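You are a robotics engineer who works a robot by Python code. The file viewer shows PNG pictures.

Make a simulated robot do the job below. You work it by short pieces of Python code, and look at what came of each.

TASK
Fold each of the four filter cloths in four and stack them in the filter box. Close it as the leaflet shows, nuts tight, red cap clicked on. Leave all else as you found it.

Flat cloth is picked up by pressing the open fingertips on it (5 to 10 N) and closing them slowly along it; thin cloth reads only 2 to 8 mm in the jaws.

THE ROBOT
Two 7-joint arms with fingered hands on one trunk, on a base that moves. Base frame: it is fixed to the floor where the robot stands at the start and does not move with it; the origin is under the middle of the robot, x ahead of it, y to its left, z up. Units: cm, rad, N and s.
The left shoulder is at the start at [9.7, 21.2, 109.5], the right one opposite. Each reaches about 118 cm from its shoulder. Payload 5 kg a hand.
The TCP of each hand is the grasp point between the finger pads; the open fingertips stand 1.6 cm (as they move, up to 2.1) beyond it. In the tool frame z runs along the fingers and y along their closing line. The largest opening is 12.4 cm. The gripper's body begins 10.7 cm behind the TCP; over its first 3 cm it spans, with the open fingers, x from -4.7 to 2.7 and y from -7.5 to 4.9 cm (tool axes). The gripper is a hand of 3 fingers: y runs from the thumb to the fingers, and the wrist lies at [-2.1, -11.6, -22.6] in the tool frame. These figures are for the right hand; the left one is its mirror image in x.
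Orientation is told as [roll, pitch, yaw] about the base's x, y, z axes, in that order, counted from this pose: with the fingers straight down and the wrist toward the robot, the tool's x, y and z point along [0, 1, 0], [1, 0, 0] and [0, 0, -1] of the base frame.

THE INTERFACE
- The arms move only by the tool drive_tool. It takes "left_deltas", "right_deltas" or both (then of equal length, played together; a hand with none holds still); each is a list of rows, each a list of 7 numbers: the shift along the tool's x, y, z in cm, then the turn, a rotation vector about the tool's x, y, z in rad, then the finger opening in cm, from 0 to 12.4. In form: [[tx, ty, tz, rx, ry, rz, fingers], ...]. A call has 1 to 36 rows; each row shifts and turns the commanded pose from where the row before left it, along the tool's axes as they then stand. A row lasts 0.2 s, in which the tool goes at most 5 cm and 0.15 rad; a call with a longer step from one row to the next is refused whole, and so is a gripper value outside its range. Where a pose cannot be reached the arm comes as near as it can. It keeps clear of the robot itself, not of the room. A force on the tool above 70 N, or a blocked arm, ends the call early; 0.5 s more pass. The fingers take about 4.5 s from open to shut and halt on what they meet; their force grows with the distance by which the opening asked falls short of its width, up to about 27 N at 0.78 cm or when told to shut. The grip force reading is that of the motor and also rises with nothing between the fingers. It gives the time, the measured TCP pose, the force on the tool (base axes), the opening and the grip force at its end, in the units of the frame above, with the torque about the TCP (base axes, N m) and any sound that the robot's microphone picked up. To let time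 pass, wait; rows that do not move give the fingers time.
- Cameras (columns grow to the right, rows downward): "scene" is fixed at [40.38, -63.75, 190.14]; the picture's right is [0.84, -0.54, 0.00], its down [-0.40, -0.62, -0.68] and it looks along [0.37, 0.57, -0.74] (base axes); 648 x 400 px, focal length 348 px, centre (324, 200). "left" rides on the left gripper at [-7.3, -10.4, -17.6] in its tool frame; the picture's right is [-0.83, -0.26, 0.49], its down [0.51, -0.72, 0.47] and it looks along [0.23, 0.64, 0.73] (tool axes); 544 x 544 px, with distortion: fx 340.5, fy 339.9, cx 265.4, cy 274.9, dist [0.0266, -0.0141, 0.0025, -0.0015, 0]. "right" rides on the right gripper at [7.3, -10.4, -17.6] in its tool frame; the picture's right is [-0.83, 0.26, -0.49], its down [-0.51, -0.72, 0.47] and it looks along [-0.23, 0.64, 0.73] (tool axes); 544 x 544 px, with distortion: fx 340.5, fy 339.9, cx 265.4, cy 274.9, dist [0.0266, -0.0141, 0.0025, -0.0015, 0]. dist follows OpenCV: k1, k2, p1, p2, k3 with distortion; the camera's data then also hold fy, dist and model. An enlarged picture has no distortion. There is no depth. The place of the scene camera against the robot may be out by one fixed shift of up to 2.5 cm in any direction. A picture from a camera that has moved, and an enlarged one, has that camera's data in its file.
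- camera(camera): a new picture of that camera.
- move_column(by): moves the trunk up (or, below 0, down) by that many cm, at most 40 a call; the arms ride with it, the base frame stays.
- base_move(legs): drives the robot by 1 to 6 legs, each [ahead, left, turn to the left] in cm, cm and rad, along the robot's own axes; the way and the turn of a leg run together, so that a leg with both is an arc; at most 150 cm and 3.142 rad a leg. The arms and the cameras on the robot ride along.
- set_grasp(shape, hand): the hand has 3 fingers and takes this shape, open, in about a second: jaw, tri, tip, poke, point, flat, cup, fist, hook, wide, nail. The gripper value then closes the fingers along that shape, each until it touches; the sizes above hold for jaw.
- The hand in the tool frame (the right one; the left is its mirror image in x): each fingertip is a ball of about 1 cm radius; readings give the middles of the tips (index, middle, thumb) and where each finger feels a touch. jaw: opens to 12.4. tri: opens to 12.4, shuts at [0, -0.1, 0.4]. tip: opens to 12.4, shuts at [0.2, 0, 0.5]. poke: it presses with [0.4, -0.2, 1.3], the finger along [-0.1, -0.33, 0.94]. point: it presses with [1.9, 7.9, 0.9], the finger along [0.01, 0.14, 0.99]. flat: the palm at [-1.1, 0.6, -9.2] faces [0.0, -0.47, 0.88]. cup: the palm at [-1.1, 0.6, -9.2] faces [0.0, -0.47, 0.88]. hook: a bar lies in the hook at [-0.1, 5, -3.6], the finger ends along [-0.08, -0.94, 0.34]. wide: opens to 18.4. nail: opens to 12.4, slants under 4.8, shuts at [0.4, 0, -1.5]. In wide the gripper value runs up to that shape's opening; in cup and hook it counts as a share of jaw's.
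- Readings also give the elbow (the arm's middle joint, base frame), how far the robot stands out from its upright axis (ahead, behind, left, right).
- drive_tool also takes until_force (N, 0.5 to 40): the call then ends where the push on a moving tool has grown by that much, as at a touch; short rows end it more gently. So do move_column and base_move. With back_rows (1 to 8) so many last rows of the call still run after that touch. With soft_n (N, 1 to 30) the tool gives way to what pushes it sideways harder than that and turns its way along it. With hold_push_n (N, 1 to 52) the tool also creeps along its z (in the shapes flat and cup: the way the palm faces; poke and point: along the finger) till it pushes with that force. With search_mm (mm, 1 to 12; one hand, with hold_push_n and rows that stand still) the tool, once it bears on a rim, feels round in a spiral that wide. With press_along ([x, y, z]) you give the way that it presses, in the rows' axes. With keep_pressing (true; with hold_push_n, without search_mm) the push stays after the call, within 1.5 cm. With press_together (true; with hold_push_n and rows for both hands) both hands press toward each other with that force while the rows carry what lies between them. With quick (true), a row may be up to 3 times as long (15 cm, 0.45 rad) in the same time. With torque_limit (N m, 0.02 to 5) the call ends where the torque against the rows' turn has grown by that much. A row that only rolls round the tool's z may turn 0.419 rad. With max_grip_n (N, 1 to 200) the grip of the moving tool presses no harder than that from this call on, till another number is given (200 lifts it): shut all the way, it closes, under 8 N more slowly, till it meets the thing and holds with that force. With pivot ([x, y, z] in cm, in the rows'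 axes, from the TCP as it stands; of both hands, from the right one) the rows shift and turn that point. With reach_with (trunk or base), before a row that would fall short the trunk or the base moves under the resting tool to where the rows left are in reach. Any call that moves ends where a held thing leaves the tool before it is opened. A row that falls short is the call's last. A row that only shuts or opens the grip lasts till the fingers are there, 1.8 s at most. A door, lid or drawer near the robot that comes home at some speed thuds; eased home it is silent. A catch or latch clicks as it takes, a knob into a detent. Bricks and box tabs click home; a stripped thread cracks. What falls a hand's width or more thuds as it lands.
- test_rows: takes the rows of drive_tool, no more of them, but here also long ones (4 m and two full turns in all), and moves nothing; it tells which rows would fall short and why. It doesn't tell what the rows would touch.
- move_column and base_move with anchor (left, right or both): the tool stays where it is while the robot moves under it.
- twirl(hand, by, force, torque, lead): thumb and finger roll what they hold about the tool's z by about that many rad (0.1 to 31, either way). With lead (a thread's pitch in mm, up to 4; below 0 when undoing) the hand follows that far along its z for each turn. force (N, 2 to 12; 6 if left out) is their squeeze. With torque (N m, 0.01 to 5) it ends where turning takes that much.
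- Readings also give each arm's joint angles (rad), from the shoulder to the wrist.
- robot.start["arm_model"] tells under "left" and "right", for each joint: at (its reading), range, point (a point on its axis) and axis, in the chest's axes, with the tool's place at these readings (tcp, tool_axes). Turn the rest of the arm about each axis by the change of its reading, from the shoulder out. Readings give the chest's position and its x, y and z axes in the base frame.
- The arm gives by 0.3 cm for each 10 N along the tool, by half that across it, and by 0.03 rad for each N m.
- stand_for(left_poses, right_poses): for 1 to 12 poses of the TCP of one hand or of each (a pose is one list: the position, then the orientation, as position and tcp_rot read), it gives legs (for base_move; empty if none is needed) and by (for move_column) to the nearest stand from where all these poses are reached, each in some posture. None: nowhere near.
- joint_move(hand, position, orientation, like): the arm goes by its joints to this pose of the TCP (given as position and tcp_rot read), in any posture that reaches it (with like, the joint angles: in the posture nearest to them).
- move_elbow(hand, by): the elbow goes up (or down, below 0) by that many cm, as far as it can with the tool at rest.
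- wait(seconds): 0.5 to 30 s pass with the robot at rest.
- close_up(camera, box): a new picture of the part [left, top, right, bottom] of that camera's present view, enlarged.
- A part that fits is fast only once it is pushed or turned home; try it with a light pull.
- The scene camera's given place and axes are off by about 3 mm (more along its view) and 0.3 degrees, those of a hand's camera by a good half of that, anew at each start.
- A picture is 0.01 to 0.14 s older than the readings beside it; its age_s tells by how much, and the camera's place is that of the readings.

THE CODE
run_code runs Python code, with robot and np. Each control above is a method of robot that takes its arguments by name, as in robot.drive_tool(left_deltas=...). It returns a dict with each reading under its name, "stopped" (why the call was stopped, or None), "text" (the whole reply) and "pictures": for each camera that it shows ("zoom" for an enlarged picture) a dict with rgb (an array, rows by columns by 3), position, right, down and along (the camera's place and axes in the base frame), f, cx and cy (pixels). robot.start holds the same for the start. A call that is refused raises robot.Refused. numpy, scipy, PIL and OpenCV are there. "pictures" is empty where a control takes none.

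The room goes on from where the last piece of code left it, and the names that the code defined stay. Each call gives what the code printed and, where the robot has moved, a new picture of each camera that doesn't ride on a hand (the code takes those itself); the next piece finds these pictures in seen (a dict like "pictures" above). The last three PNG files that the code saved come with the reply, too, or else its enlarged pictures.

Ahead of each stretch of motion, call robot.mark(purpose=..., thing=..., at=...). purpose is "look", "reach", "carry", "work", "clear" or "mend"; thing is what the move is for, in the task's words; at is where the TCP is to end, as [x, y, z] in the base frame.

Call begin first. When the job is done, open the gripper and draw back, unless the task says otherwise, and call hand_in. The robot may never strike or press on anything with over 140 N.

Request:
begin()

```text
The code runs in /workdir/runs/start0.
time: 0.0
left_position: [78.53, 9.41, 101.24]
left_tcp_rot: [-0.005, 0.002, -0.002]
left_force: [0.0, 0.0, 0.0]
left_wrist_torque: [0.0, 0.0, 0.0]
left_grip_width: 12.39
left_grasp_force: 0.1
left_shape: jaw
left_fingertips: [[-0.86, 7.12, 0.38], [1.63, 7.21, 0.52], [0.01, -7.17, 0.17]]
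left_joint angles: [2.066, 0.663, -1.091, 1.888, 1.0, -1.691, 1.042]
left_elbow: [49.21, 48.19, 106.0]
right_position: [63.9, -53.24, 96.41]
right_tcp_rot: [0.002, 0.002, 0.0]
right_force: [0.0, 0.0, 0.0]
right_wrist_torque: [0.0, 0.0, 0.0]
right_grip_width: 12.39
right_grasp_force: 0.0
right_shape: jaw
right_fingertips: [[0.86, 7.03, 0.36], [-1.58, 7.22, 0.56], [-0.01, -7.16, 0.25]]
right_joint angles: [0.532, 1.45, 0.396, 2.009, 1.339, -1.302, 0.405]
right_elbow: [12.58, -68.79, 104.78]
trunk travel left (down, up): [-28.4, 28.0]
robot x, y, heading: [-0.26, 0.15, -0.001]
stands out: [88.0, 30.0, 57.0, 77.0]
chest position: [8.1, 0.02, 110.65]
chest axes: [[0.8117, 0.0001, -0.5841], [-0.0001, 1.0, 0.0], [0.5841, 0.0001, 0.8117]]
at 0 s; pictures: scene
```

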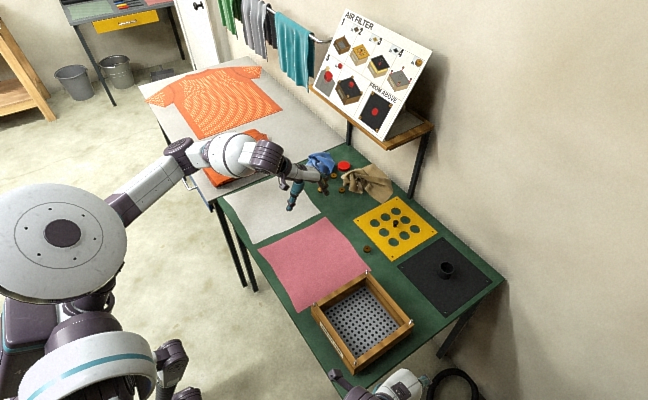

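```python
from PIL import Image
def save(p,name):
    Image.fromarray(p['rgb']).save(name)
r=robot.close_up(camera='scene',box=[305,5,440,145]); save(r['pictures']['zoom'],'leaflet.png')
r=robot.close_up(camera='scene',box=[290,135,420,225]); save(r['pictures']['zoom'],'z1.png')
r=robot.close_up(camera='scene',box=[290,190,510,390]); save(r['pictures']['zoom'],'z2.png')
print(r['text'])
print({k:v for k,v in r['pictures']['zoom'].items() if k!='rgb'})
print(robot.start.keys())
```

```text
2.00 times; it has an f, cx and cy of its own
{'position': array([ 40.38, -63.75, 190.14]), 'right': array([ 0.8406, -0.5416,  0.    ]), 'down': array([-0.3982, -0.618 , -0.6779]), 'along': array([ 0.3672,  0.5699, -0.7352]), 'f': 696.2, 'cx': 172.0, 'cy': 20.0, 'age_s': 0.072}
dict_keys(['stopped', 'text', 'time', 'left_position', 'left_tcp_rot', 'left_force', 'left_wrist_torque', 'left_grip_width', 'left_grasp_force', 'left_shape', 'left_fingertips', 'left_joint angles', 'left_elbow', 'right_position', 'right_tcp_rot', 'right_force', 'right_wrist_torque', 'right_grip_width', 'right_grasp_force', 'right_shape', 'right_fingertips', 'right_joint angles', 'right_elbow', 'trunk travel left (down, up)', 'robot x, y, heading', 'stands out', 'chest position', 'chest axes', 'pictures', 'arm_model'])
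at 0 s; pictures: leaflet.png, z1.png, z2.png
```

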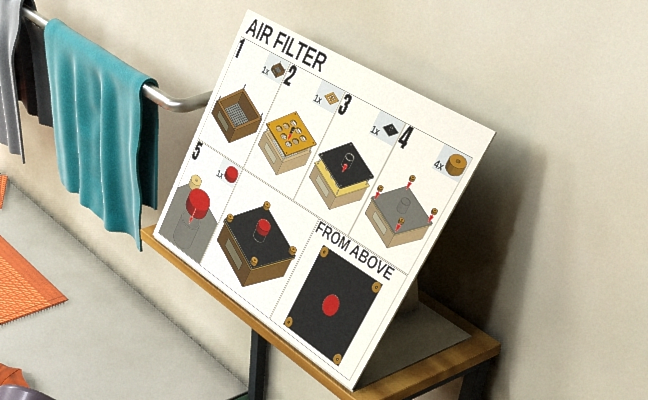

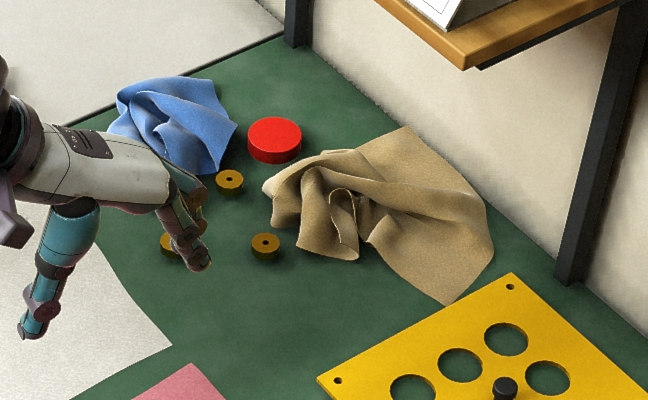

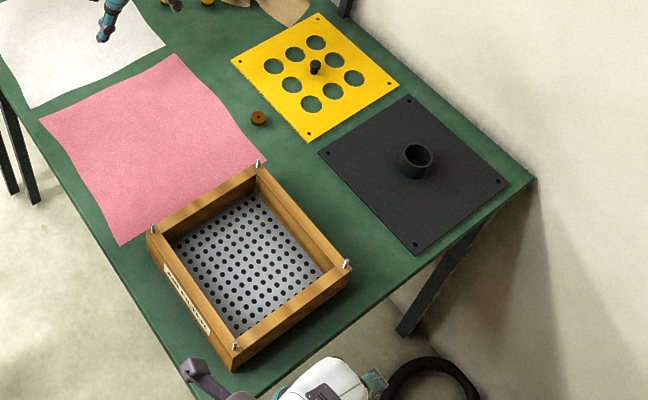

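```python
r=robot.close_up(camera='scene',box=[312,15,392,85]); save(r['pictures']['zoom'],'l1.png')
r=robot.close_up(camera='scene',box=[305,60,405,140]); save(r['pictures']['zoom'],'l2.png')
r=robot.close_up(camera='scene',box=[365,35,435,105]); save(r['pictures']['zoom'],'l3.png')
```

```text
at 0 s; pictures: l1.png, l2.png, l3.png
```

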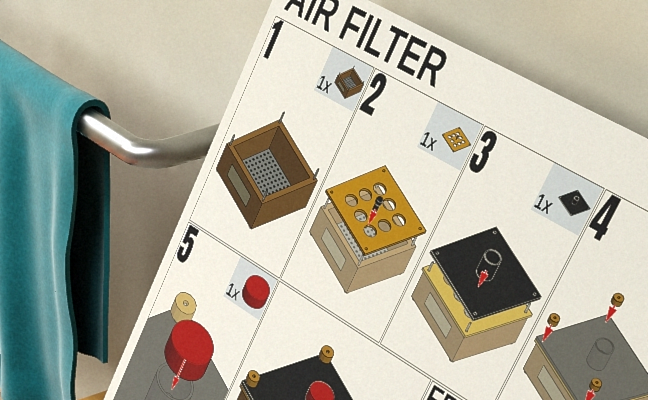

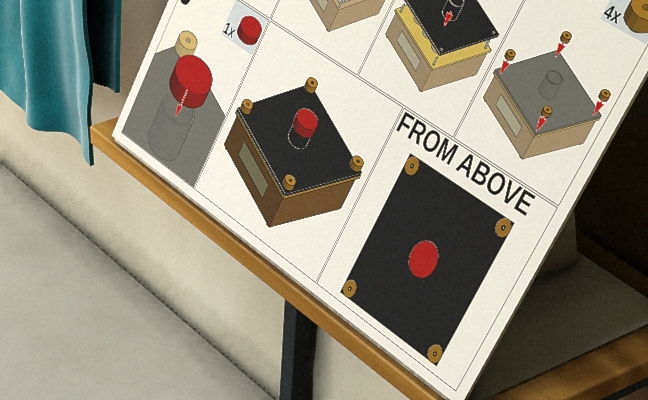

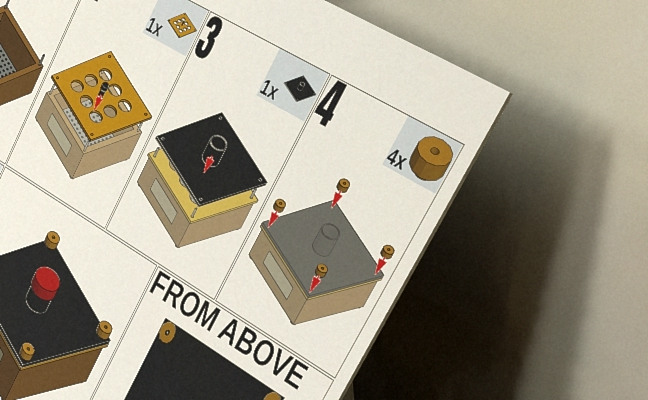

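```python
L0=robot.camera(camera='left')['pictures']['left']; save(L0,'L0.png')
R0=robot.camera(camera='right')['pictures']['right']; save(R0,'R0.png')
S0=robot.camera(camera='scene')['pictures']['scene']
Image.fromarray(S0['rgb']).resize((1296,800),Image.LANCZOS).save('S0.png')
print({k:v for k,v in L0.items() if k!='rgb'})
print({k:v for k,v in R0.items() if k!='rgb'})
print({k:v for k,v in S0.items() if k!='rgb'})
print(robot.start['arm_model'])
```

```text
{'position': array([ 68.17,   2.34, 118.91]), 'right': array([-0.2659, -0.831 , -0.4887]), 'down': array([-0.7215,  0.5077, -0.4708]), 'along': array([ 0.6393,  0.2274, -0.7346]), 'f': 340.5, 'cx': 265.4, 'cy': 274.9, 'fy': 339.9, 'dist': array([ 0.0266, -0.0141,  0.0025, -0.0015,  0.    ]), 'model': 'radial', 'age_s': 0.022}
{'position': array([ 53.56, -45.92, 114.22]), 'right': array([ 0.2625, -0.8315,  0.4895]), 'down': array([-0.7237, -0.5052, -0.4701]), 'along': array([ 0.6383, -0.2309, -0.7343]), 'f': 340.5, 'cx': 265.4, 'cy': 274.9, 'fy': 339.9, 'dist': array([ 0.0266, -0.0141,  0.0025, -0.0015,  0.    ]), 'model': 'radial', 'age_s': 0.034}
{'position': array([ 40.38, -63.75, 190.14]), 'right': array([ 0.8406, -0.5416,  0.    ]), 'down': array([-0.3982, -0.618 , -0.6779]), 'along': array([ 0.3672,  0.5699, -0.7352]), 'f': 348.1, 'cx': 324.0, 'cy': 200.0, 'age_s': 0.072}
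{'left': {'at': [2.0656, 0.66392, -1.09013, 1.88897, 1.00077, -1.69105, 1.04179], 'range': [[-1.15192, 2.96706], [-0.40143, 2.56563], [-2.56563, 2.56563], [0.03491, 2.51327], [-2.86234, 2.86234], [-2.00713, 2.00713], [-3.00197, 3.00197]], 'point': [[2.0, 12.79, 0.0], [2.0, 21.17, 0.0], [11.95, 30.02, 5.37], [36.1, 48.15, 20.28], [39.2, 37.37, 29.6], [40.14, 11.66, 45.09], [45.38, 11.63, 43.45]], 'axis': [[0.0, -1.0, 0.0], [-0.4749, 0.0, 0.8801], [-0.6931, -0.6163, -0.374], [0.6718, -0.3641, -0.645], [-0.0313, 0.8561, -0.5159], [-0.2605, -0.5053, -0.8227], [-0.9542, 0.0052, 0.299]], 'slides': [False, False, False, False, False, False, False], 'tcp': [62.67, 9.39, 33.5], 'tool_axes': [[0.0047, 1.0, -0.0023], [0.8131, -0.0025, 0.5821], [0.5821, -0.0046, -0.8131]]}, 'right': {'at': [0.5318, 1.45054, 0.39602, 2.00887, 1.33814, -1.30202, 0.40544], 'range': [[-1.15192, 2.96706], [-0.40143, 2.56563], [-2.56563, 2.56563], [0.03491, 2.51327], [-2.86234, 2.86234], [-2.00713, 2.00713], [-3.00197, 3.00197]], 'point': [[2.0, -12.8, 0.0], [2.0, -21.17, 0.0], [2.87, -35.42, -1.49], [7.07, -68.83, -2.08], [15.51, -66.77, 9.63], [31.08, -55.39, 32.64], [36.32, -55.39, 31.0]], 'axis': [[0.0, -1.0, 0.0], [-0.8619, 0.0, -0.5071], [0.0609, -0.9928, -0.1035], [-0.7969, -0.1107, 0.5938], [0.5184, 0.3792, 0.7665], [0.118, -0.9195, 0.3751], [0.9542, 0.0004, -0.2992]], 'slides': [False, False, False, False, False, False, False], 'tcp': [53.62, -53.24, 21.05], 'tool_axes': [[0.0, 1.0, 0.0013], [0.8132, -0.0008, 0.582], [0.582, 0.0011, -0.8132]]}}
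at 0 s; pictures: L0.png, R0.png, S0.png
```

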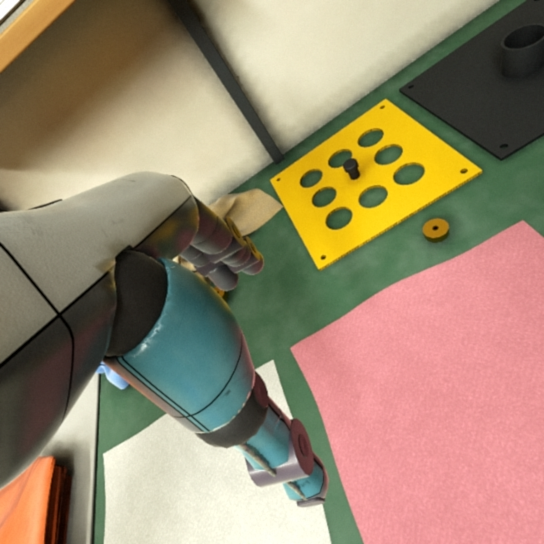

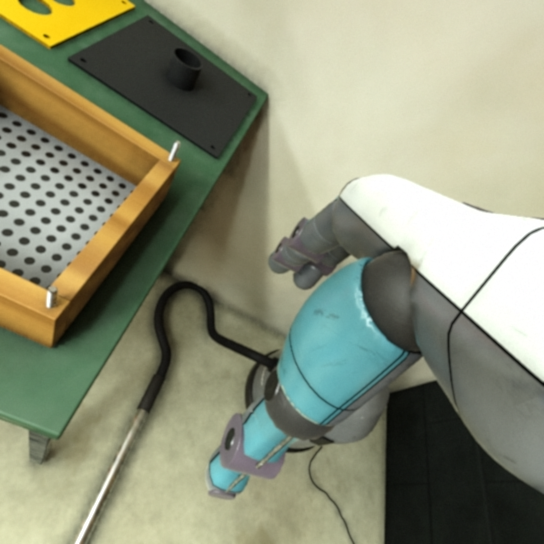

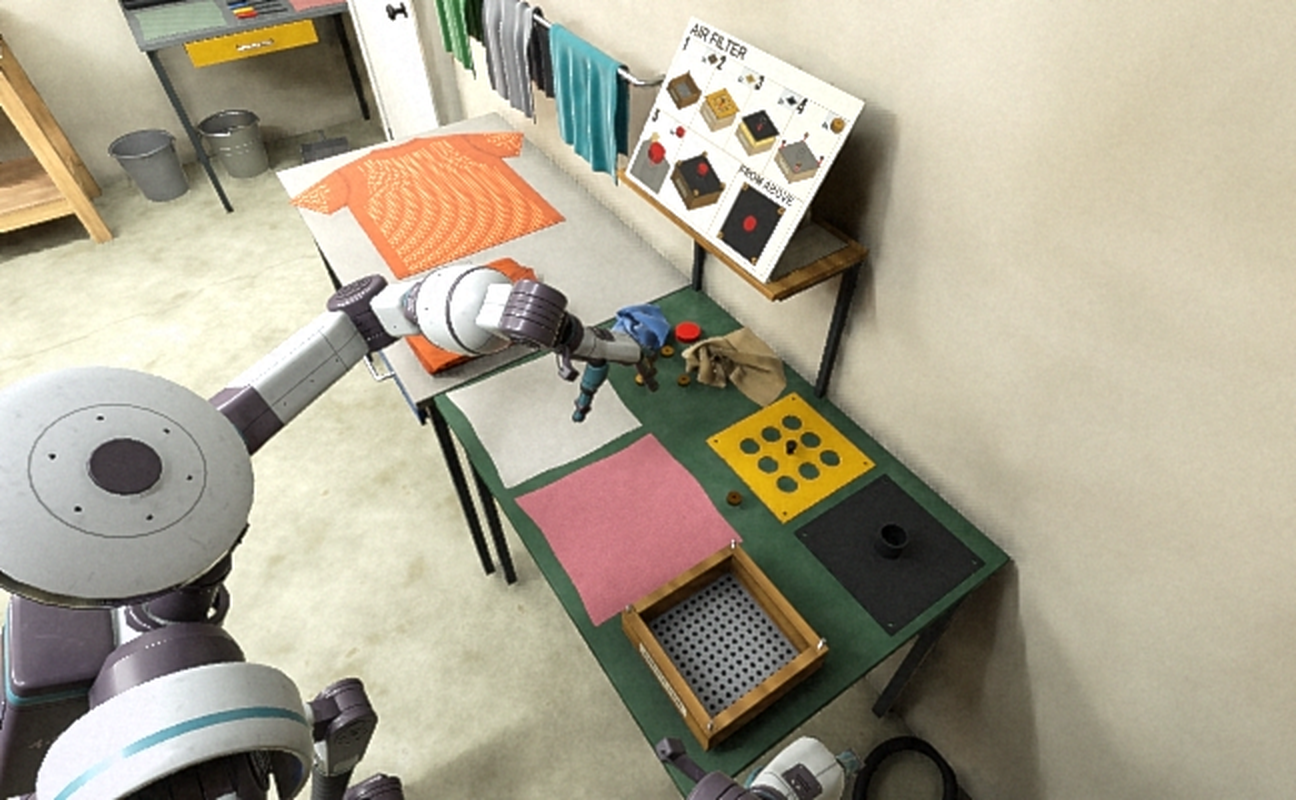

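```python
import cv2
from scipy.spatial.transform import Rotation as Rot
from PIL import ImageDraw
def Kd(p):
    fy=p.get('fy',p['f'])
    K=np.array([[p['f'],0,p['cx']],[0,fy,p['cy']],[0,0,1.]])
    d=np.array(p['dist'],float) if 'dist' in p and p['dist'] is not None else np.zeros(5)
    return K,d
def Rc(p): return np.array([p['right'],p['down'],p['along']],float)
def ray(p,u,v):
    K,d=Kd(p)
    n=cv2.undistortPoints(np.array([[[u,v]]],float),K,d)[0,0]
    r=Rc(p).T@np.array([n[0],n[1],1.]); return np.array(p['position'],float),r/np.linalg.norm(r)
def onz(p,u,v,z):
    o,r=ray(p,u,v); return o+r*(z-o[2])/r[2]
def proj(p,X):
    X=np.atleast_2d(np.array(X,float)); K,d=Kd(p)
    c=(X-np.array(p['position']))@Rc(p).T
    x=c[:,0]/c[:,2]; y=c[:,1]/c[:,2]; r2=x*x+y*y
    k=1+d[0]*r2+d[1]*r2*r2+d[4]*r2**3
    xd=x*k+2*d[2]*x*y+d[3]*(r2+2*x*x); yd=y*k+d[2]*(r2+2*y*y)+2*d[3]*x*y
    out=np.stack([K[0,0]*xd+K[0,2],K[1,1]*yd+K[1,2]],1)
    out[(c[:,2]<=0)|(r2>3)]=-1e4
    return out
def tri(obs):
    A=np.zeros((3,3));b=np.zeros(3);rs=[]
    for p,u,v in obs:
        o,r=ray(p,u,v);M=np.eye(3)-np.outer(r,r);A+=M;b+=M@o;rs.append((o,M))
    X=np.linalg.solve(A,b)
    return X,[round(float(np.linalg.norm(M@(X-o))),2) for o,M in rs]
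def ortho(p,z,x0,x1,y0,y1,s=10,grid=5,name=None):
    # picture: up = +x, left = +y
    W=int((y1-y0)*s);H=int((x1-x0)*s)
    yy=y1-(np.arange(W)+.5)/s; xx=x1-(np.arange(H)+.5)/s
    Y,X=np.meshgrid(yy,xx)
    uv=proj(p,np.stack([X.ravel(),Y.ravel(),np.full(X.size,z)],1)).astype(np.float32)
    im=cv2.remap(p['rgb'],uv[:,0].reshape(H,W),uv[:,1].reshape(H,W),cv2.INTER_CUBIC)
    I=Image.fromarray(im)
    if grid:
        D=ImageDraw.Draw(I,'RGBA')
        for x in np.arange(np.ceil(x0/grid)*grid,x1,grid):
            v=(x1-x)*s; D.line([(0,v),(W,v)],fill=(0,255,255,70)); D.text((2,v-10),'%g'%x,fill=(255,0,0,255))
        for y in np.arange(np.ceil(y0/grid)*grid,y1,grid):
            u=(y1-y)*s; D.line([(u,0),(u,H)],fill=(0,255,255,70)); D.text((u+2,2),'%g'%y,fill=(255,0,0,255))
    if name: I.save(name)
    return I
def zoom(cam,box,name=None):
    p=robot.close_up(camera=cam,box=[int(b) for b in box])['pictures']['zoom']
    if name: save(p,name)
    return p
ZP=zoom('scene',[345,190,505,330],'zp.png')
ZL=zoom('left',[260,20,544,304],'zl.png')
ZR=zoom('right',[0,0,280,360],'zr.png')
for p in (ZP,ZL,ZR): print(p['rgb'].shape,p['f'],p['cx'],p['cy'])
```

```text
(400, 648, 3) 994.6 35.4 28.6
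(544, 544, 3) 651.8 11.2 488.1
(544, 544, 3) 516.2 425.3 415.2
at 0 s; pictures: zp.png, zl.png, zr.png
```

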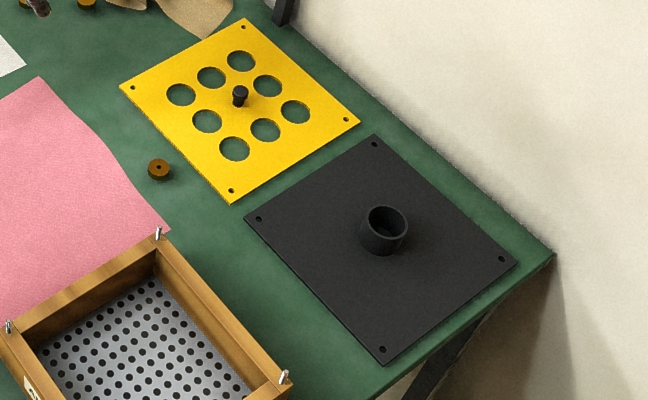

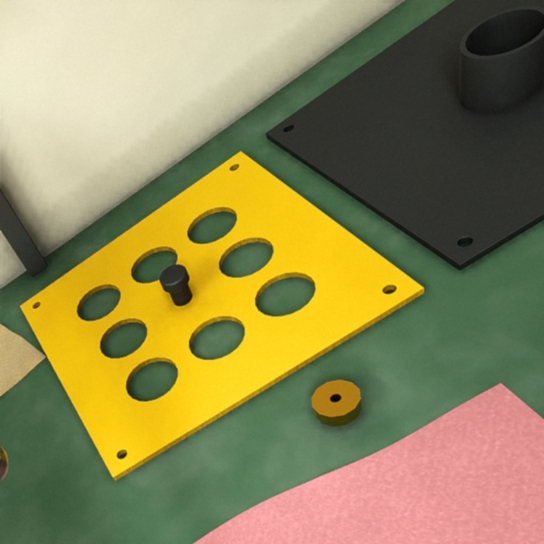

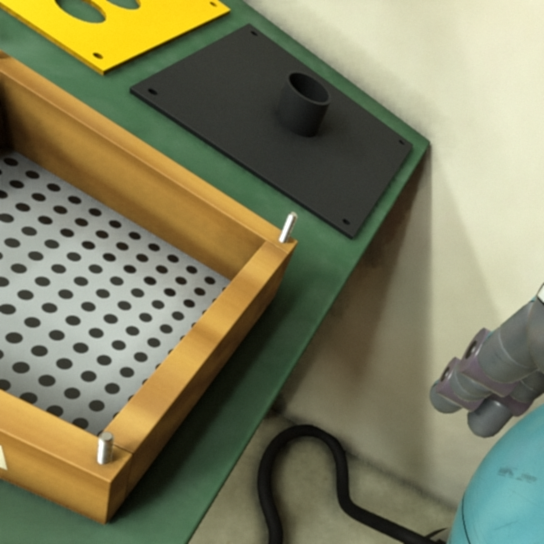

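```python
pts={'y_nr':[(ZP,231,190.5),(ZL,389.5,289.5),(ZR,98,55)],
'y_fr':[(ZP,346,119),(ZL,234.5,167.5),(ZR,213,4)],
'y_nl':[(ZP,133,87.5),(ZL,122,454.5)],
'y_fl':[(ZP,243.5,27),(ZL,37,305)],
'b_nl':[(ZP,258.5,218.5),(ZL,465,241.5),(ZR,152,91.5)],
'b_fl':[(ZP,374.5,144),(ZL,288.5,128.5),(ZR,254,33)],
'b_nr':[(ZP,382,349),(ZR,346.5,222)],
'b_fr':[(ZP,501.5,258.5),(ZR,402.5,142)],
'nut':[(ZP,159,167),(ZL,336,397.5)],
'stud_fr':[(ZP,286,372),(ZR,293,214)],
}
for k,o in pts.items():
    print(k,tri(o))
    if len(o)==3: print('   hands',tri(o[1:]))
```

```text
y_nr (array([100.25517179, -15.92931553,  80.08004169]), [1.14, 0.63, 0.88])
   hands (array([ 99.07877457, -15.61024048,  80.7046475 ]), [0.1, 0.1])
y_fr (array([121.63797515, -15.46097664,  79.81234287]), [1.03, 0.55, 1.03])
   hands (array([119.75614255, -15.1984695 ,  80.63748689]), [0.02, 0.02])
y_nl (array([101.75756775,   5.66335312,  77.47268803]), [0.51, 0.51])
y_fl (array([123.17045989,   5.89304138,  78.03753757]), [0.24, 0.24])
b_nl (array([100.33452625, -21.15561176,  80.17691417]), [1.16, 0.61, 0.93])
   hands (array([ 99.102379  , -20.76336666,  80.80454255]), [0.03, 0.03])
b_fl (array([121.71924242, -20.73886509,  79.94775429]), [1.02, 0.57, 1.02])
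   hands (array([119.82904067, -20.36644019,  80.75966265]), [0.01, 0.01])
b_nr (array([103.05127723, -41.6891106 ,  77.99493877]), [0.64, 0.64])
b_fr (array([124.19325871, -41.42645828,  78.59163741]), [0.65, 0.65])
nut (array([94.97310193, -8.6521111 , 79.8374    ]), [0.69, 0.69])
stud_fr (array([ 87.214677  , -39.62470182,  87.40244914]), [0.78, 0.78])
at 0 s; pictures: none, as the robot has not moved
```

```python
R00=np.array([[0,1,0],[1,0,0],[0,0,-1.]]).T  # columns tool axes
def Rtool(rpy): return Rot.from_euler('xyz',rpy).as_matrix()@R00
def rpy_of(R): return Rot.from_matrix(R@R00.T).as_euler('xyz')
st=robot.start
for h in ('left','right'):
    R=Rtool(st[h+'_tcp_rot']);P=np.array(st[h+'_position'])
    tips=P+np.array(st[h+'_fingertips'])@R.T
    print(h,tips)
ZF=zoom('scene',[270,150,350,230],'zf.png')
R=Rtool(st['left_tcp_rot']);P=np.array(st['left_position']);tips=P+np.array(st['left_fingertips'])@R.T
print(proj(ZF,tips))
from scipy.optimize import least_squares
def shifted(p,s):
    q=dict(p);q['position']=np.array(p['position'])+s;return q
names=list(pts)
X0=np.array([tri(pts[k])[0] for k in names])
def res(v):
    s=v[:3];z=v[3];X=v[4:].reshape(-1,3);out=[]
    for k,x in zip(names,X):
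        for p,u,vv in pts[k]:
            q=shifted(p,s) if p is ZP else p
            out+=list((proj(q,x)[0]-[u,vv])/p['f']*np.linalg.norm(x-q['position'])/0.1)
        if k[1]=='_': out.append((x[2]-z)/0.03)
    out+=list(s/2.0)
    return out
sol=least_squares(res,np.r_[0,0,0,80.5,X0.ravel()])
print(sol.x[:4],sol.cost)
for k,x in zip(names,sol.x[4:].reshape(-1,3)):print(k,x.round(2))
SS=sol.x[:3]
print(proj(shifted(ZF,SS),tips))
```

```text
left [[ 85.64749635   8.53387402 100.85006549]
 [ 85.74216963  11.02295853 100.6974376 ]
 [ 71.35970688   9.4334905  101.08429246]]
right [[ 70.92926938 -52.37928172  96.03766144]
 [ 71.11885924 -54.81887684  95.83240226]
 [ 56.73951428 -53.24949998  96.17430099]]
[[378.53393657 219.44671   ]
 [361.06890912 199.33100551]
 [194.42080871 291.21391372]]
[-1.40381917  1.64737484 -0.96979397 80.71850822] 5.900064580262093
y_nr [ 99.05 -15.6   80.72]
y_fr [119.71 -15.21  80.71]
y_nl [98.59  5.16 80.71]
y_fl [119.29   5.51  80.72]
b_nl [ 99.14 -20.74  80.73]
b_fl [119.89 -20.36  80.72]
b_nr [ 99.49 -41.41  80.72]
b_fr [120.31 -41.07  80.72]
nut [92.9  -8.14 81.72]
stud_fr [ 84.19 -39.53  89.92]
[[407.87517622 216.34074763]
 [389.87920023 196.07978701]
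 [223.20619114 288.6727149 ]]
at 0 s; pictures: zf.png
```

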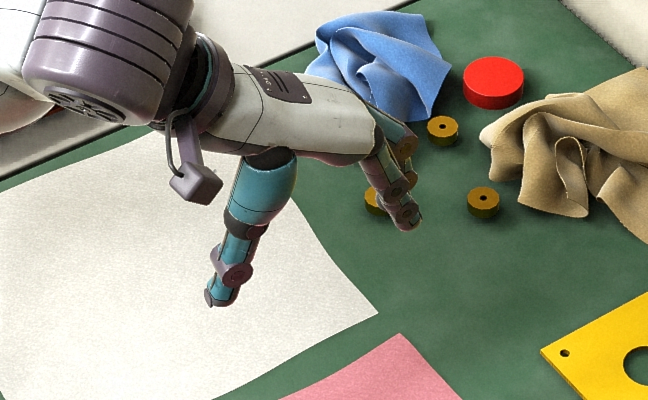

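```python
def szoom(box,name=None):
    return shifted(zoom('scene',box,name),SS)
def sview(x0,x1,y0,y1,z=80.4,s=10,grid=5,name=None,zr=0):
    # tiled ortho from scene zooms
    base=shifted(S0,SS)
    W=int((y1-y0)*s);H=int((x1-x0)*s)
    yy=y1-(np.arange(W)+.5)/s; xx=x1-(np.arange(H)+.5)/s
    Y,X=np.meshgrid(yy,xx)
    P=np.stack([X.ravel(),Y.ravel(),np.full(X.size,z)],1)
    uv=proj(base,P)
    u0,v0=np.maximum(uv.min(0),0);u1,v1=np.minimum(uv.max(0),[647,399])
    im=np.zeros((H,W,3),np.uint8)
    tw,th=130,80
    for a in np.arange(u0,u1,tw-6):
        for b in np.arange(v0,v1,th-6):
            m=((uv[:,0]>=a-1)&(uv[:,0]<a+tw-5)&(uv[:,1]>=b-1)&(uv[:,1]<b+th-5)).reshape(H,W)
            if not m.any(): continue
            aa=int(min(max(a-3,0),648-tw));bb=int(min(max(b-3,0),400-th))
            p=szoom([aa,bb,aa+tw,bb+th])
            q=proj(p,P).astype(np.float32)
            t=cv2.remap(p['rgb'],q[:,0].reshape(H,W),q[:,1].reshape(H,W),cv2.INTER_CUBIC)
            im[m]=t[m]
    I=Image.fromarray(im)
    sview.raw=im.copy()
    if grid:
        D=ImageDraw.Draw(I,'RGBA')
        for x in np.arange(np.ceil(x0/grid)*grid,x1,grid):
            v=(x1-x)*s; D.line([(0,v),(W,v)],fill=(0,255,255,70)); D.text((2,v-10),'%g'%x,fill=(255,0,0,255))
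        for y in np.arange(np.ceil(y0/grid)*grid,y1,grid):
            u=(y1-y)*s; D.line([(u,0),(u,H)],fill=(0,255,255,70)); D.text((u+2,2),'%g'%y,fill=(255,0,0,255))
    if name: I.save(name)
    return I
I=sview(50,130,-50,65,s=11,name='top.png')
```

```text
at 0 s; pictures: top.png
```

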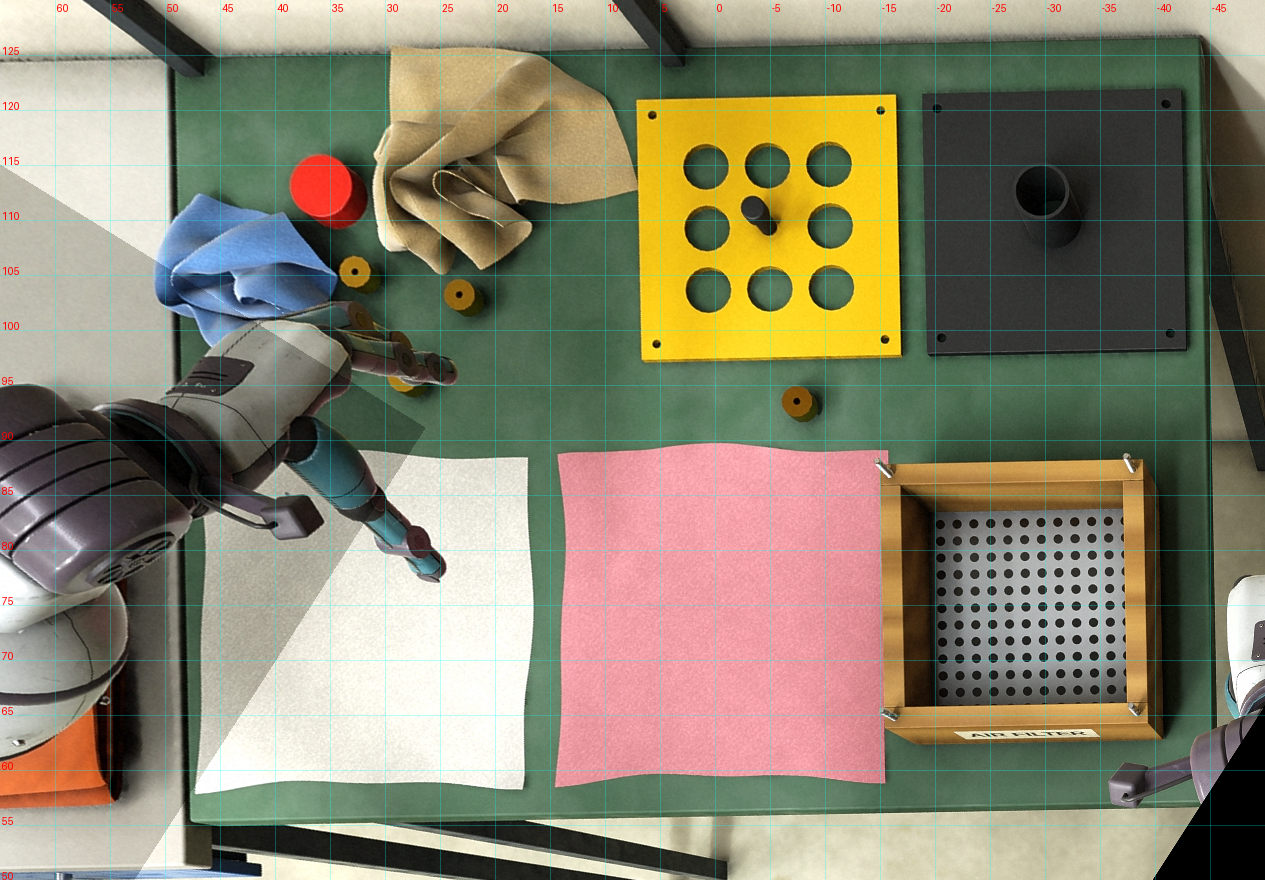

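```python
ZB=szoom([300,262,425,382],'zb.png')
ZS=szoom([300,80,440,205],'zs.png')
ZR2=zoom('right',[0,30,200,370],'zr2.png')
```

```text
at 0 s; pictures: zb.png, zs.png, zr2.png
```

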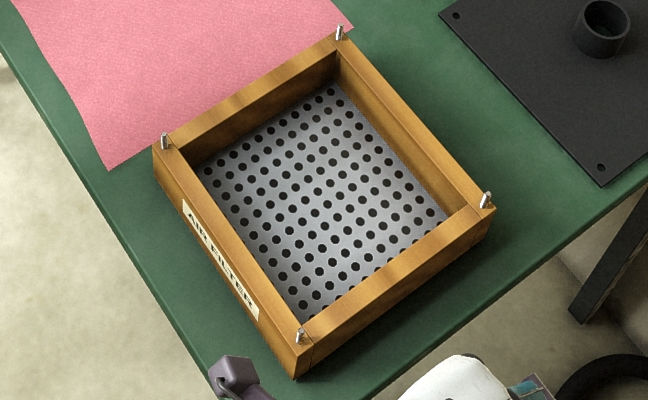

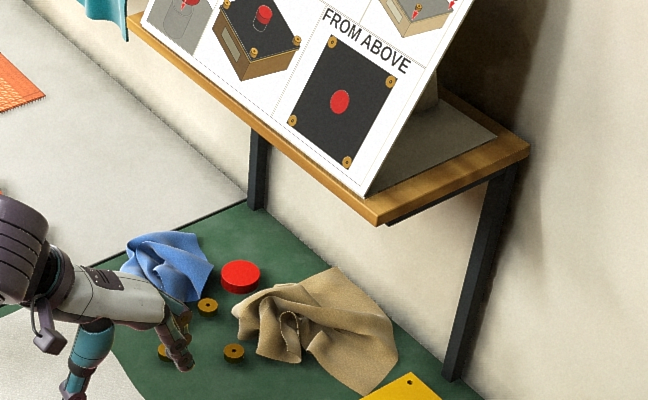

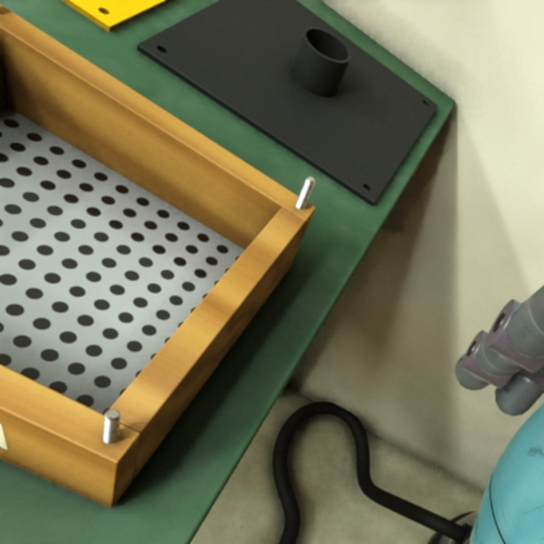

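```python
o={'stud_nr_top':[(ZB,300.5,331),(ZR2,112,414.5)],'stud_nr_base':[(ZB,299.5,341),(ZR2,110,438)],
'stud_fr_top':[(ZB,488.5,194),(ZR2,310.5,179.5)],'stud_fr_base':[(ZB,484,206),(ZR2,301,206)],
'c_nr_top':[(ZB,297,354),(ZR2,118,461)],'c_nr_bot':[(ZB,294,381),(ZR2,113,506)],
'c_fr_top':[(ZB,496,209),(ZR2,315,207)],'in_fr':[(ZB,469,204),(ZR2,281,207)],
'floor_fl':[(ZB,335,81),(ZR2,14,111)],'spout':[(ZB,607,19),(ZR2,327,45)]}
for k,v in o.items(): X,e=tri(v);print(k,X.round(2),e)
zr=88.1
for k,(u,v) in {'in_fl':(337,51),'in_nl':(178,149),'in_nr':(302,324),'in_fr':(469,204),'stud_nl':(165.5,146),'stud_fl':(338.5,38),'stud_nr':(299.5,341),'stud_fr':(484,206)}.items(): print(k,onz(ZB,u,v,zr).round(2))
print('post',onz(ZS,452,381,80.3),onz(ZS,258,210,80.3))
for z in (110,115,120,125): print(z,onz(ZS,529,145,z).round(1),onz(ZS,378,216,z).round(1),onz(ZS,127,17,z).round(1))
```

```text
stud_nr_top [ 62.91 -40.4   92.04] [0.01, 0.01]
stud_nr_base [ 62.96 -40.41  89.7 ] [0.04, 0.04]
stud_fr_top [ 84.27 -39.53  89.8 ] [0.04, 0.04]
stud_fr_base [ 84.24 -39.61  87.45] [0.04, 0.04]
c_nr_top [ 62.08 -41.26  90.19] [0.02, 0.02]
c_nr_bot [ 62.26 -41.28  83.52] [0.17, 0.17]
c_fr_top [ 84.97 -40.37  87.44] [0.06, 0.06]
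in_fr [ 83.36 -38.64  87.17] [0.07, 0.07]
floor_fl [ 83.01 -20.32  81.64] [0.1, 0.1]
spout [109.91 -30.93  84.51] [0.07, 0.07]
in_fl [ 82.47 -20.26  88.1 ]
in_nl [ 63.87 -20.44  88.1 ]
in_nr [ 64.32 -39.13  88.1 ]
in_fr [ 82.95 -38.93  88.1 ]
stud_nl [ 63.06 -19.57  88.1 ]
stud_fl [ 83.48 -19.18  88.1 ]
stud_nr [ 63.35 -40.1   88.1 ]
stud_fr [ 83.95 -39.79  88.1 ]
post [124.47673114   2.882847    80.3       ] [123.8638095  46.3608245  80.3      ]
110 [135.4   9.2 110. ] [111.4   8.6 110. ] [110.3  61.3 110. ]
115 [129.3   4.7 115. ] [106.8   4.1 115. ] [105.8  53.5 115. ]
120 [123.2   0.2 120. ] [102.3  -0.3 120. ] [101.2  45.7 120. ]
125 [117.1  -4.3 125. ] [ 97.7  -4.8 125. ] [ 96.7  37.9 125. ]
at 0 s; pictures: none, as the robot has not moved
```

```python
from scipy.interpolate import PchipInterpolator
from scipy.spatial.transform import Slerp
ST={k:v for k,v in robot.start.items() if k not in('pictures','arm_model')}
CMDG={'left':12.4,'right':12.4}
def upd(r,show=True,hands=('left','right')):
    for k,v in r.items():
        if k not in ('pictures',): ST[k]=v
    if show:
        print('t',r.get('time'),'stopped:',r.get('stopped'))
        for h in hands:
            if h+'_position' in r:
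                print(' ',h,r[h+'_position'],r[h+'_tcp_rot'],'F',r[h+'_force'],'T',r.get(h+'_wrist_torque'),'w',r[h+'_grip_width'],'gf',r[h+'_grasp_force'])
        ex=[l for l in r['text'].split('\n') if any(w in l.lower() for w in('sound','heard','touch','short','click','thud','mean','went','roll'))]
        for l in ex: print('   |',l)
    return r
def pose(h): return np.array(ST[h+'_position'],float),Rtool(ST[h+'_tcp_rot'])
def asR(o):
    o=np.array(o,float); return o if o.shape==(3,3) else Rtool(o)
def dense(h,wps,start=None):
    P0,Ra=start if start is not None else pose(h)
    Ps=[P0];Rs=[Ra];Gs=[CMDG[h]]
    for w in wps:
        Ps.append(np.array(w[0],float) if w[0] is not None else Ps[-1])
        Rs.append(asR(w[1]) if len(w)>1 and w[1] is not None else Rs[-1])
        Gs.append(w[2] if len(w)>2 and w[2] is not None else Gs[-1])
    return np.array(Ps),Rs,np.array(Gs,float)
def plan(paths,v=4.0,w=0.12,n=None,ease=True,gv=0.55):
    D={h:dense(h,wps) for h,wps in paths.items()}
    m=len(next(iter(D.values()))[0])
    seg=np.zeros(m-1)
    for h,(Ps,Rs,Gs) in D.items():
        assert len(Ps)==m
        for i in range(m-1):
            a=Rot.from_matrix(Rs[i].T@Rs[i+1]).magnitude()
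            seg[i]=max(seg[i],np.linalg.norm(Ps[i+1]-Ps[i])/v,a/w,abs(Gs[i+1]-Gs[i])/gv if gv else 0,1e-3)
    T=np.r_[0,np.cumsum(seg)]
    N=n or max(1,int(np.ceil(T[-1]+(1.5 if ease and T[-1]>2 else 0))))
    while True:
        sp=np.ones(N)
        if ease and N>=4: sp[0]=sp[-1]=.4; sp[1]=sp[-2]=.8
        t=np.cumsum(sp)/sp.sum()*T[-1]; t[-1]=T[-1]
        out={};ok=True;trace={}
        for h,(Ps,Rs,Gs) in D.items():
            Pi=PchipInterpolator(T,Ps)(t); Ri=Slerp(T,Rot.from_matrix(np.array(Rs)))(np.minimum(t,T[-1])).as_matrix(); Gi=np.interp(t,T,Gs)
            rows=[];Pp,Rp=Ps[0],Rs[0]
            for P,R,g in zip(Pi,Ri,Gi):
                d=Rp.T@(P-Pp);rv=Rot.from_matrix(Rp.T@R).as_rotvec()
                if np.linalg.norm(d)>4.95 or np.linalg.norm(rv)>0.148: ok=False
                rows.append([float(x) for x in (*d,*rv,g)]);Pp,Rp=P,R
            out[h+'_deltas']=rows;trace[h]=(Pi,Ri)
        if ok: break
        N+=1
    plan.trace=trace
    return out
def test(paths,**k):
    rows=plan(paths,**k); n=len(next(iter(rows.values())))
    if n>36:
        rows=plan(paths,**{**k,'v':k.get('v',4.0)}); 
        # merge for the test
        out={}
        for h in paths:
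            Pi,Ri=plan.trace[h];Pp,Rp=pose(h);rr=[]
            for i in np.unique(np.linspace(0,n-1,36).round().astype(int)):
                rr.append([float(x) for x in (*(Rp.T@(Pi[i]-Pp)),*Rot.from_matrix(Rp.T@Ri[i]).as_rotvec(),rows[h+'_deltas'][i][6])]);Pp,Rp=Pi[i],Ri[i]
            out[h+'_deltas']=rr
        rows=out
    r=robot.test_rows(**rows); print(n,'rows:',r['text']); return r
def go(paths,v=4.0,w=0.12,n=None,ease=True,gv=0.55,show=True,extra=0,**kw):
    rows=plan(paths,v=v,w=w,n=n,ease=ease,gv=gv)
    for k in rows: rows[k]+= [[0,0,0,0,0,0,rows[k][-1][6]]]*extra
    N=len(next(iter(rows.values())))
    nc=int(np.ceil(N/36)); per=int(np.ceil(N/nc))
    for i in range(0,N,per):
        part={k:x[i:i+per] for k,x in rows.items()}
        r=robot.drive_tool(**part,**kw)
        for k,x in part.items(): CMDG[k[:-7]]=x[-1][6]
        upd(r,show and (i+per>=N or bool(r['stopped'])),hands=tuple(paths))
        if r['stopped']: break
    return r
def cam(h,name=None):
    p=robot.camera(camera=h)['pictures'][h]
    if h=='scene': p=shifted(p,SS)
    if name: save(p,name)
    return p
Z0=[0,0,0]
pl={'left':[([77.5,9.4,99],Z0,9),([74.5,9.5,93],Z0,6),([74.1,9.5,86],Z0,4.5)],
    'right':[([69,-32,98],Z0,9),([73.7,-12.5,95],Z0,6),([74.1,-10.5,86],Z0,4.5)]}
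test(pl)
print(plan.trace['right'][0].round(1))
```

```text
16 rows: every row is in reach
left fingertips at the last pose, as now bent (base frame): [[81.2, 8.6, 85.6], [81.3, 11.1, 85.5], [66.9, 9.5, 85.8]]
right fingertips at the last pose, as now bent (base frame): [[81.2, -9.6, 85.5], [81.3, -12.1, 85.4], [66.9, -10.5, 85.8]]
[[ 64.2 -51.9  96.7]
 [ 64.9 -49.2  97.1]
 [ 65.7 -45.8  97.5]
 [ 66.5 -42.4  97.8]
 [ 67.3 -38.9  97.9]
 [ 68.2 -35.5  98. ]
 [ 69.  -32.   98. ]
 [ 69.9 -28.1  97.9]
 [ 71.  -23.8  97.6]
 [ 72.  -19.5  97. ]
 [ 72.9 -15.8  96.3]
 [ 73.5 -13.2  95.5]
 [ 73.8 -11.9  94.1]
 [ 74.  -11.   91. ]
 [ 74.1 -10.6  87.7]
 [ 74.1 -10.5  86. ]]
at 0 s; pictures: scene
```

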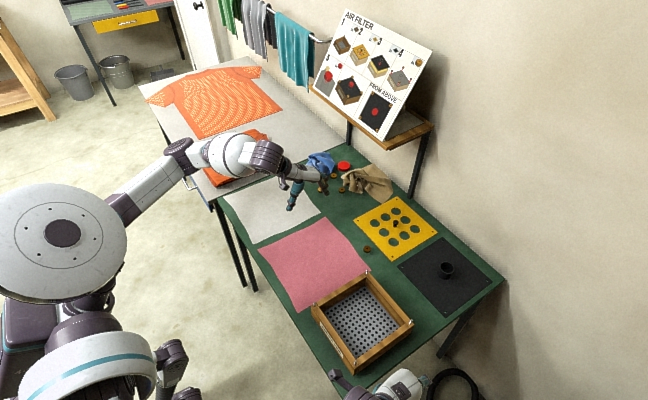

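```python
robot.mark(purpose='reach',thing='pink filter cloth',at=[74.1,-10.5,82])
r=go(pl)
print(r['text'])
L1=cam('left','L.png');R1=cam('right','R.png')
```

```text
t 3.9 stopped: None
  left [74.06, 9.53, 85.98] [0.003, 0.0, -0.002] F [-0.2, 0.0, 0.1] T [0.01, -0.02, 0.0] w 4.41 gf 0.0
  right [74.11, -10.57, 85.98] [0.0, 0.002, -0.003] F [-0.1, 0.3, 0.1] T [-0.06, 0.0, -0.04] w 4.41 gf 0.0
time: 3.9
left_position: [74.06, 9.53, 85.98]
left_tcp_rot: [0.003, 0.0, -0.002]
left_force: [-0.2, 0.0, 0.1]
left_wrist_torque: [0.01, -0.02, 0.0]
left_grip_width: 4.41
left_grasp_force: 0.0
left_shape: jaw
left_fingertips: [[-0.78, 3.13, 0.48], [1.6, 3.19, 0.51], [0.0, -3.23, 0.35]]
left_joint angles: [1.854, 0.745, -1.183, 2.059, 0.81, -1.583, 1.162]
left_elbow: [45.41, 51.2, 98.3]
right_position: [74.11, -10.57, 85.98]
right_tcp_rot: [0.0, 0.002, -0.003]
right_force: [-0.1, 0.3, 0.1]
right_wrist_torque: [-0.06, 0.0, -0.04]
right_grip_width: 4.41
right_grasp_force: 0.0
right_shape: jaw
right_fingertips: [[0.84, 2.98, 0.48], [-1.54, 3.1, 0.52], [-0.01, -3.21, 0.35]]
right_joint angles: [-0.483, 2.436, 0.986, 2.061, 1.059, -1.049, 1.543]
right_elbow: [44.99, -49.9, 124.8]
left joints allow a turn about the tool's z of: [4.014, -1.745]
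right joints allow a turn about the tool's z of: [0.873, -2.443]
trunk travel left (down, up): [-28.4, 28.0]
robot x, y, heading: [-0.26, 0.15, -0.001]
stands out: [82.0, 30.0, 60.0, 59.0]
chest position: [8.09, 0.02, 110.64]
chest axes: [[0.8117, 0.0, -0.5841], [-0.0001, 1.0, 0.0], [0.5841, 0.0001, 0.8117]]
at 4 s; pictures: scene, L.png, R.png
```

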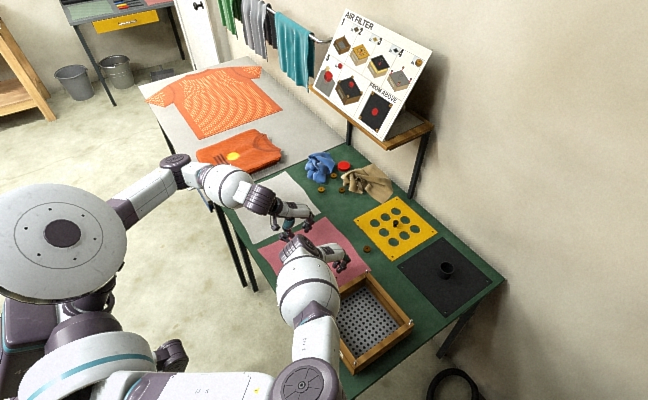

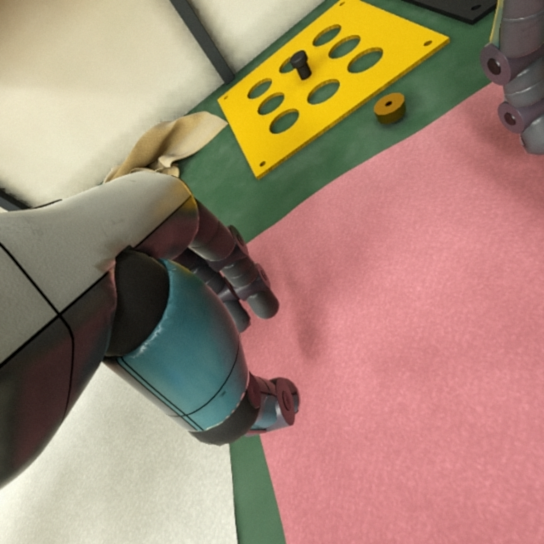

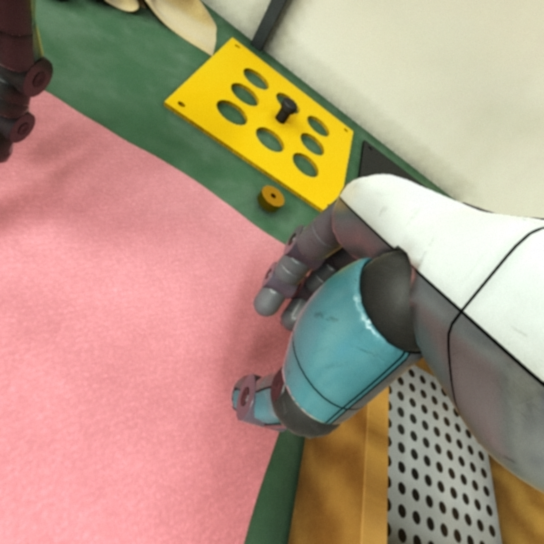

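```python
r=go({'left':[([74.1,9.5,81.2],Z0)],'right':[([74.1,-10.5,81.2],Z0)]},v=0.6,ease=False,until_force=3)
def pinch(hands,g0,push=6,step=0.3,pre=3,post=3,**kw):
    gs=[g0]*pre+list(np.arange(g0-step,0,-step))+[0]*post
    rows=[[0,0,0,0,0,0,float(g)] for g in gs]
    r=robot.drive_tool(**{h+'_deltas':rows for h in hands},hold_push_n=push,**kw)
    for h in hands: CMDG[h]=0
    return upd(r,hands=hands)
r=pinch(('left','right'),4.5)
print(r['text'])
L1=cam('left','L.png');R1=cam('right','R.png')
```

```text
t 6.5 stopped: stopped in row 8 (left hand): the force on the tool changed by as much as was asked; the commanded pose now lies on the row's line, as far along as the tool got
  left [74.11, 9.49, 81.74] [0.003, 0.0, -0.002] F [0.3, -0.3, 0.3] T [0.04, 0.03, 0.02] w 4.26 gf 0.0
  right [74.12, -10.5, 81.56] [0.0, 0.0, -0.003] F [0.1, 0.2, 0.3] T [-0.03, -0.02, -0.03] w 4.45 gf 0.0
   | right_touch: [[1.32, 3.27, 1.67], -, -]
t 12.6 stopped: stopped in row 12 (right hand): the held thing left the tool; the commanded pose is now the measured one
  left [74.14, 9.42, 81.67] [-0.003, 0.003, -0.002] F [-0.2, -0.5, 0.1] T [0.05, -0.05, 0.03] w 1.6 gf 15.3
  right [74.12, -10.39, 81.52] [0.0, -0.002, -0.004] F [0.2, 0.0, 3.9] T [0.07, 0.01, 0.03] w 1.56 gf 0.0
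   | left_mean force: [0.1, -0.21, 5.88]
   | right_mean force: [0.31, 0.17, 5.63]
   | right_touch: [[1.44, 1.99, 1.73], -, [0.43, -2.31, 1.61]]
time: 12.6
left_position: [74.14, 9.42, 81.67]
left_tcp_rot: [-0.003, 0.003, -0.002]
left_force: [-0.2, -0.5, 0.1]
left_mean force: [0.1, -0.21, 5.88]
left_wrist_torque: [0.05, -0.05, 0.03]
left_grip_width: 1.6
left_grasp_force: 15.3
left_shape: jaw
left_fingertips: [[-0.87, 1.11, 0.22], [1.51, 1.38, 0.28], [-0.15, -0.65, 0.06]]
left_joint angles: [1.799, 0.75, -1.215, 2.049, 0.752, -1.525, 1.176]
left_elbow: [44.61, 51.3, 96.31]
right_position: [74.12, -10.39, 81.52]
right_tcp_rot: [0.0, -0.002, -0.004]
right_force: [0.2, 0.0, 3.9]
right_mean force: [0.31, 0.17, 5.63]
right_wrist_torque: [0.07, 0.01, 0.03]
right_grip_width: 1.56
right_grasp_force: 0.0
right_shape: jaw
right_fingertips: [[0.75, 1.71, 0.49], [-1.57, 1.88, 0.44], [0.07, -1.79, 0.29]]
right_touch: [[1.44, 1.99, 1.73], -, [0.43, -2.31, 1.61]]
right_joint angles: [-0.599, 2.428, 1.021, 2.056, 0.956, -1.068, 1.573]
right_elbow: [46.3, -50.19, 120.8]
left joints allow a turn about the tool's z of: [4.014, -1.745]
right joints allow a turn about the tool's z of: [0.873, -0.873]
trunk travel left (down, up): [-28.4, 28.0]
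robot x, y, heading: [-0.25, 0.15, -0.001]
stands out: [81.0, 30.0, 60.0, 59.0]
chest position: [8.06, 0.02, 110.66]
chest axes: [[0.8119, 0.0001, -0.5837], [-0.0001, 1.0, 0.0], [0.5837, 0.0, 0.8119]]
stopped in row 12 (right hand): the held thing left the tool; the commanded pose is now the measured one
at 13 s; pictures: scene, L.png, R.png
```

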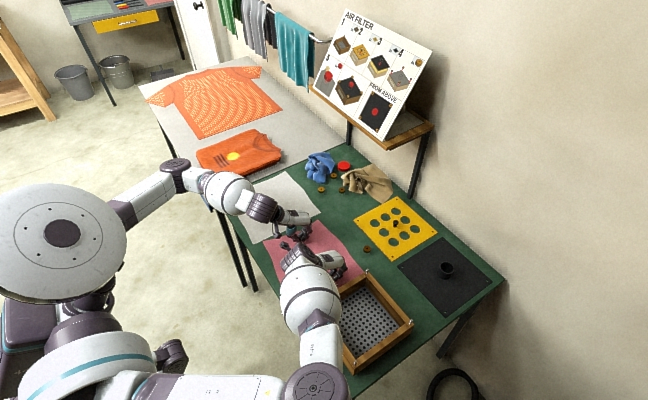

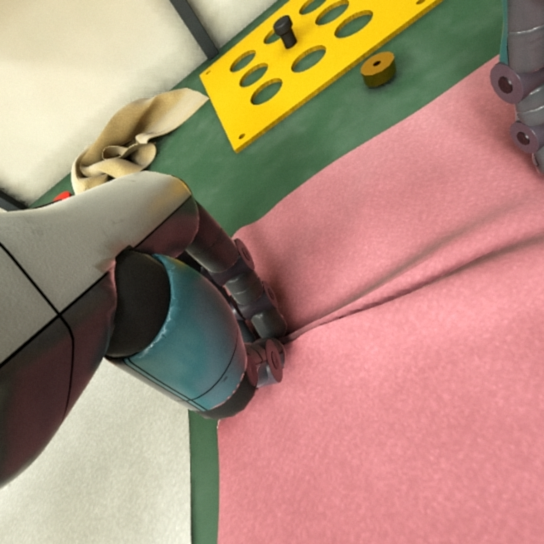

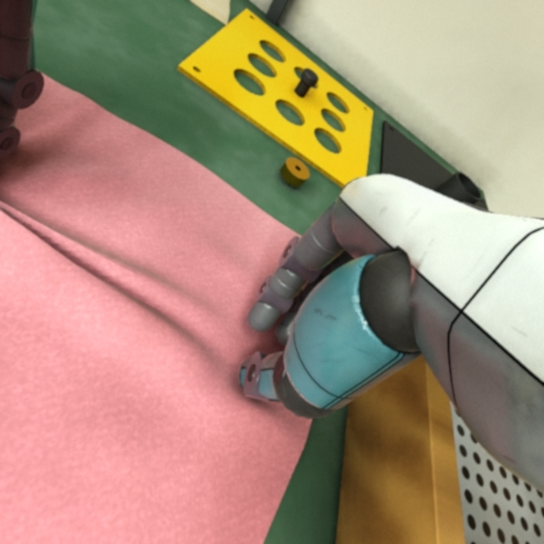

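```python
a=zoom('right',[190,270,350,430],'R.png');b=zoom('left',[200,270,360,430],'L.png')
I=sview(55,95,-22,22,s=14,name='top.png')
```

```text
at 14 s; pictures: R.png, L.png, top.png
```

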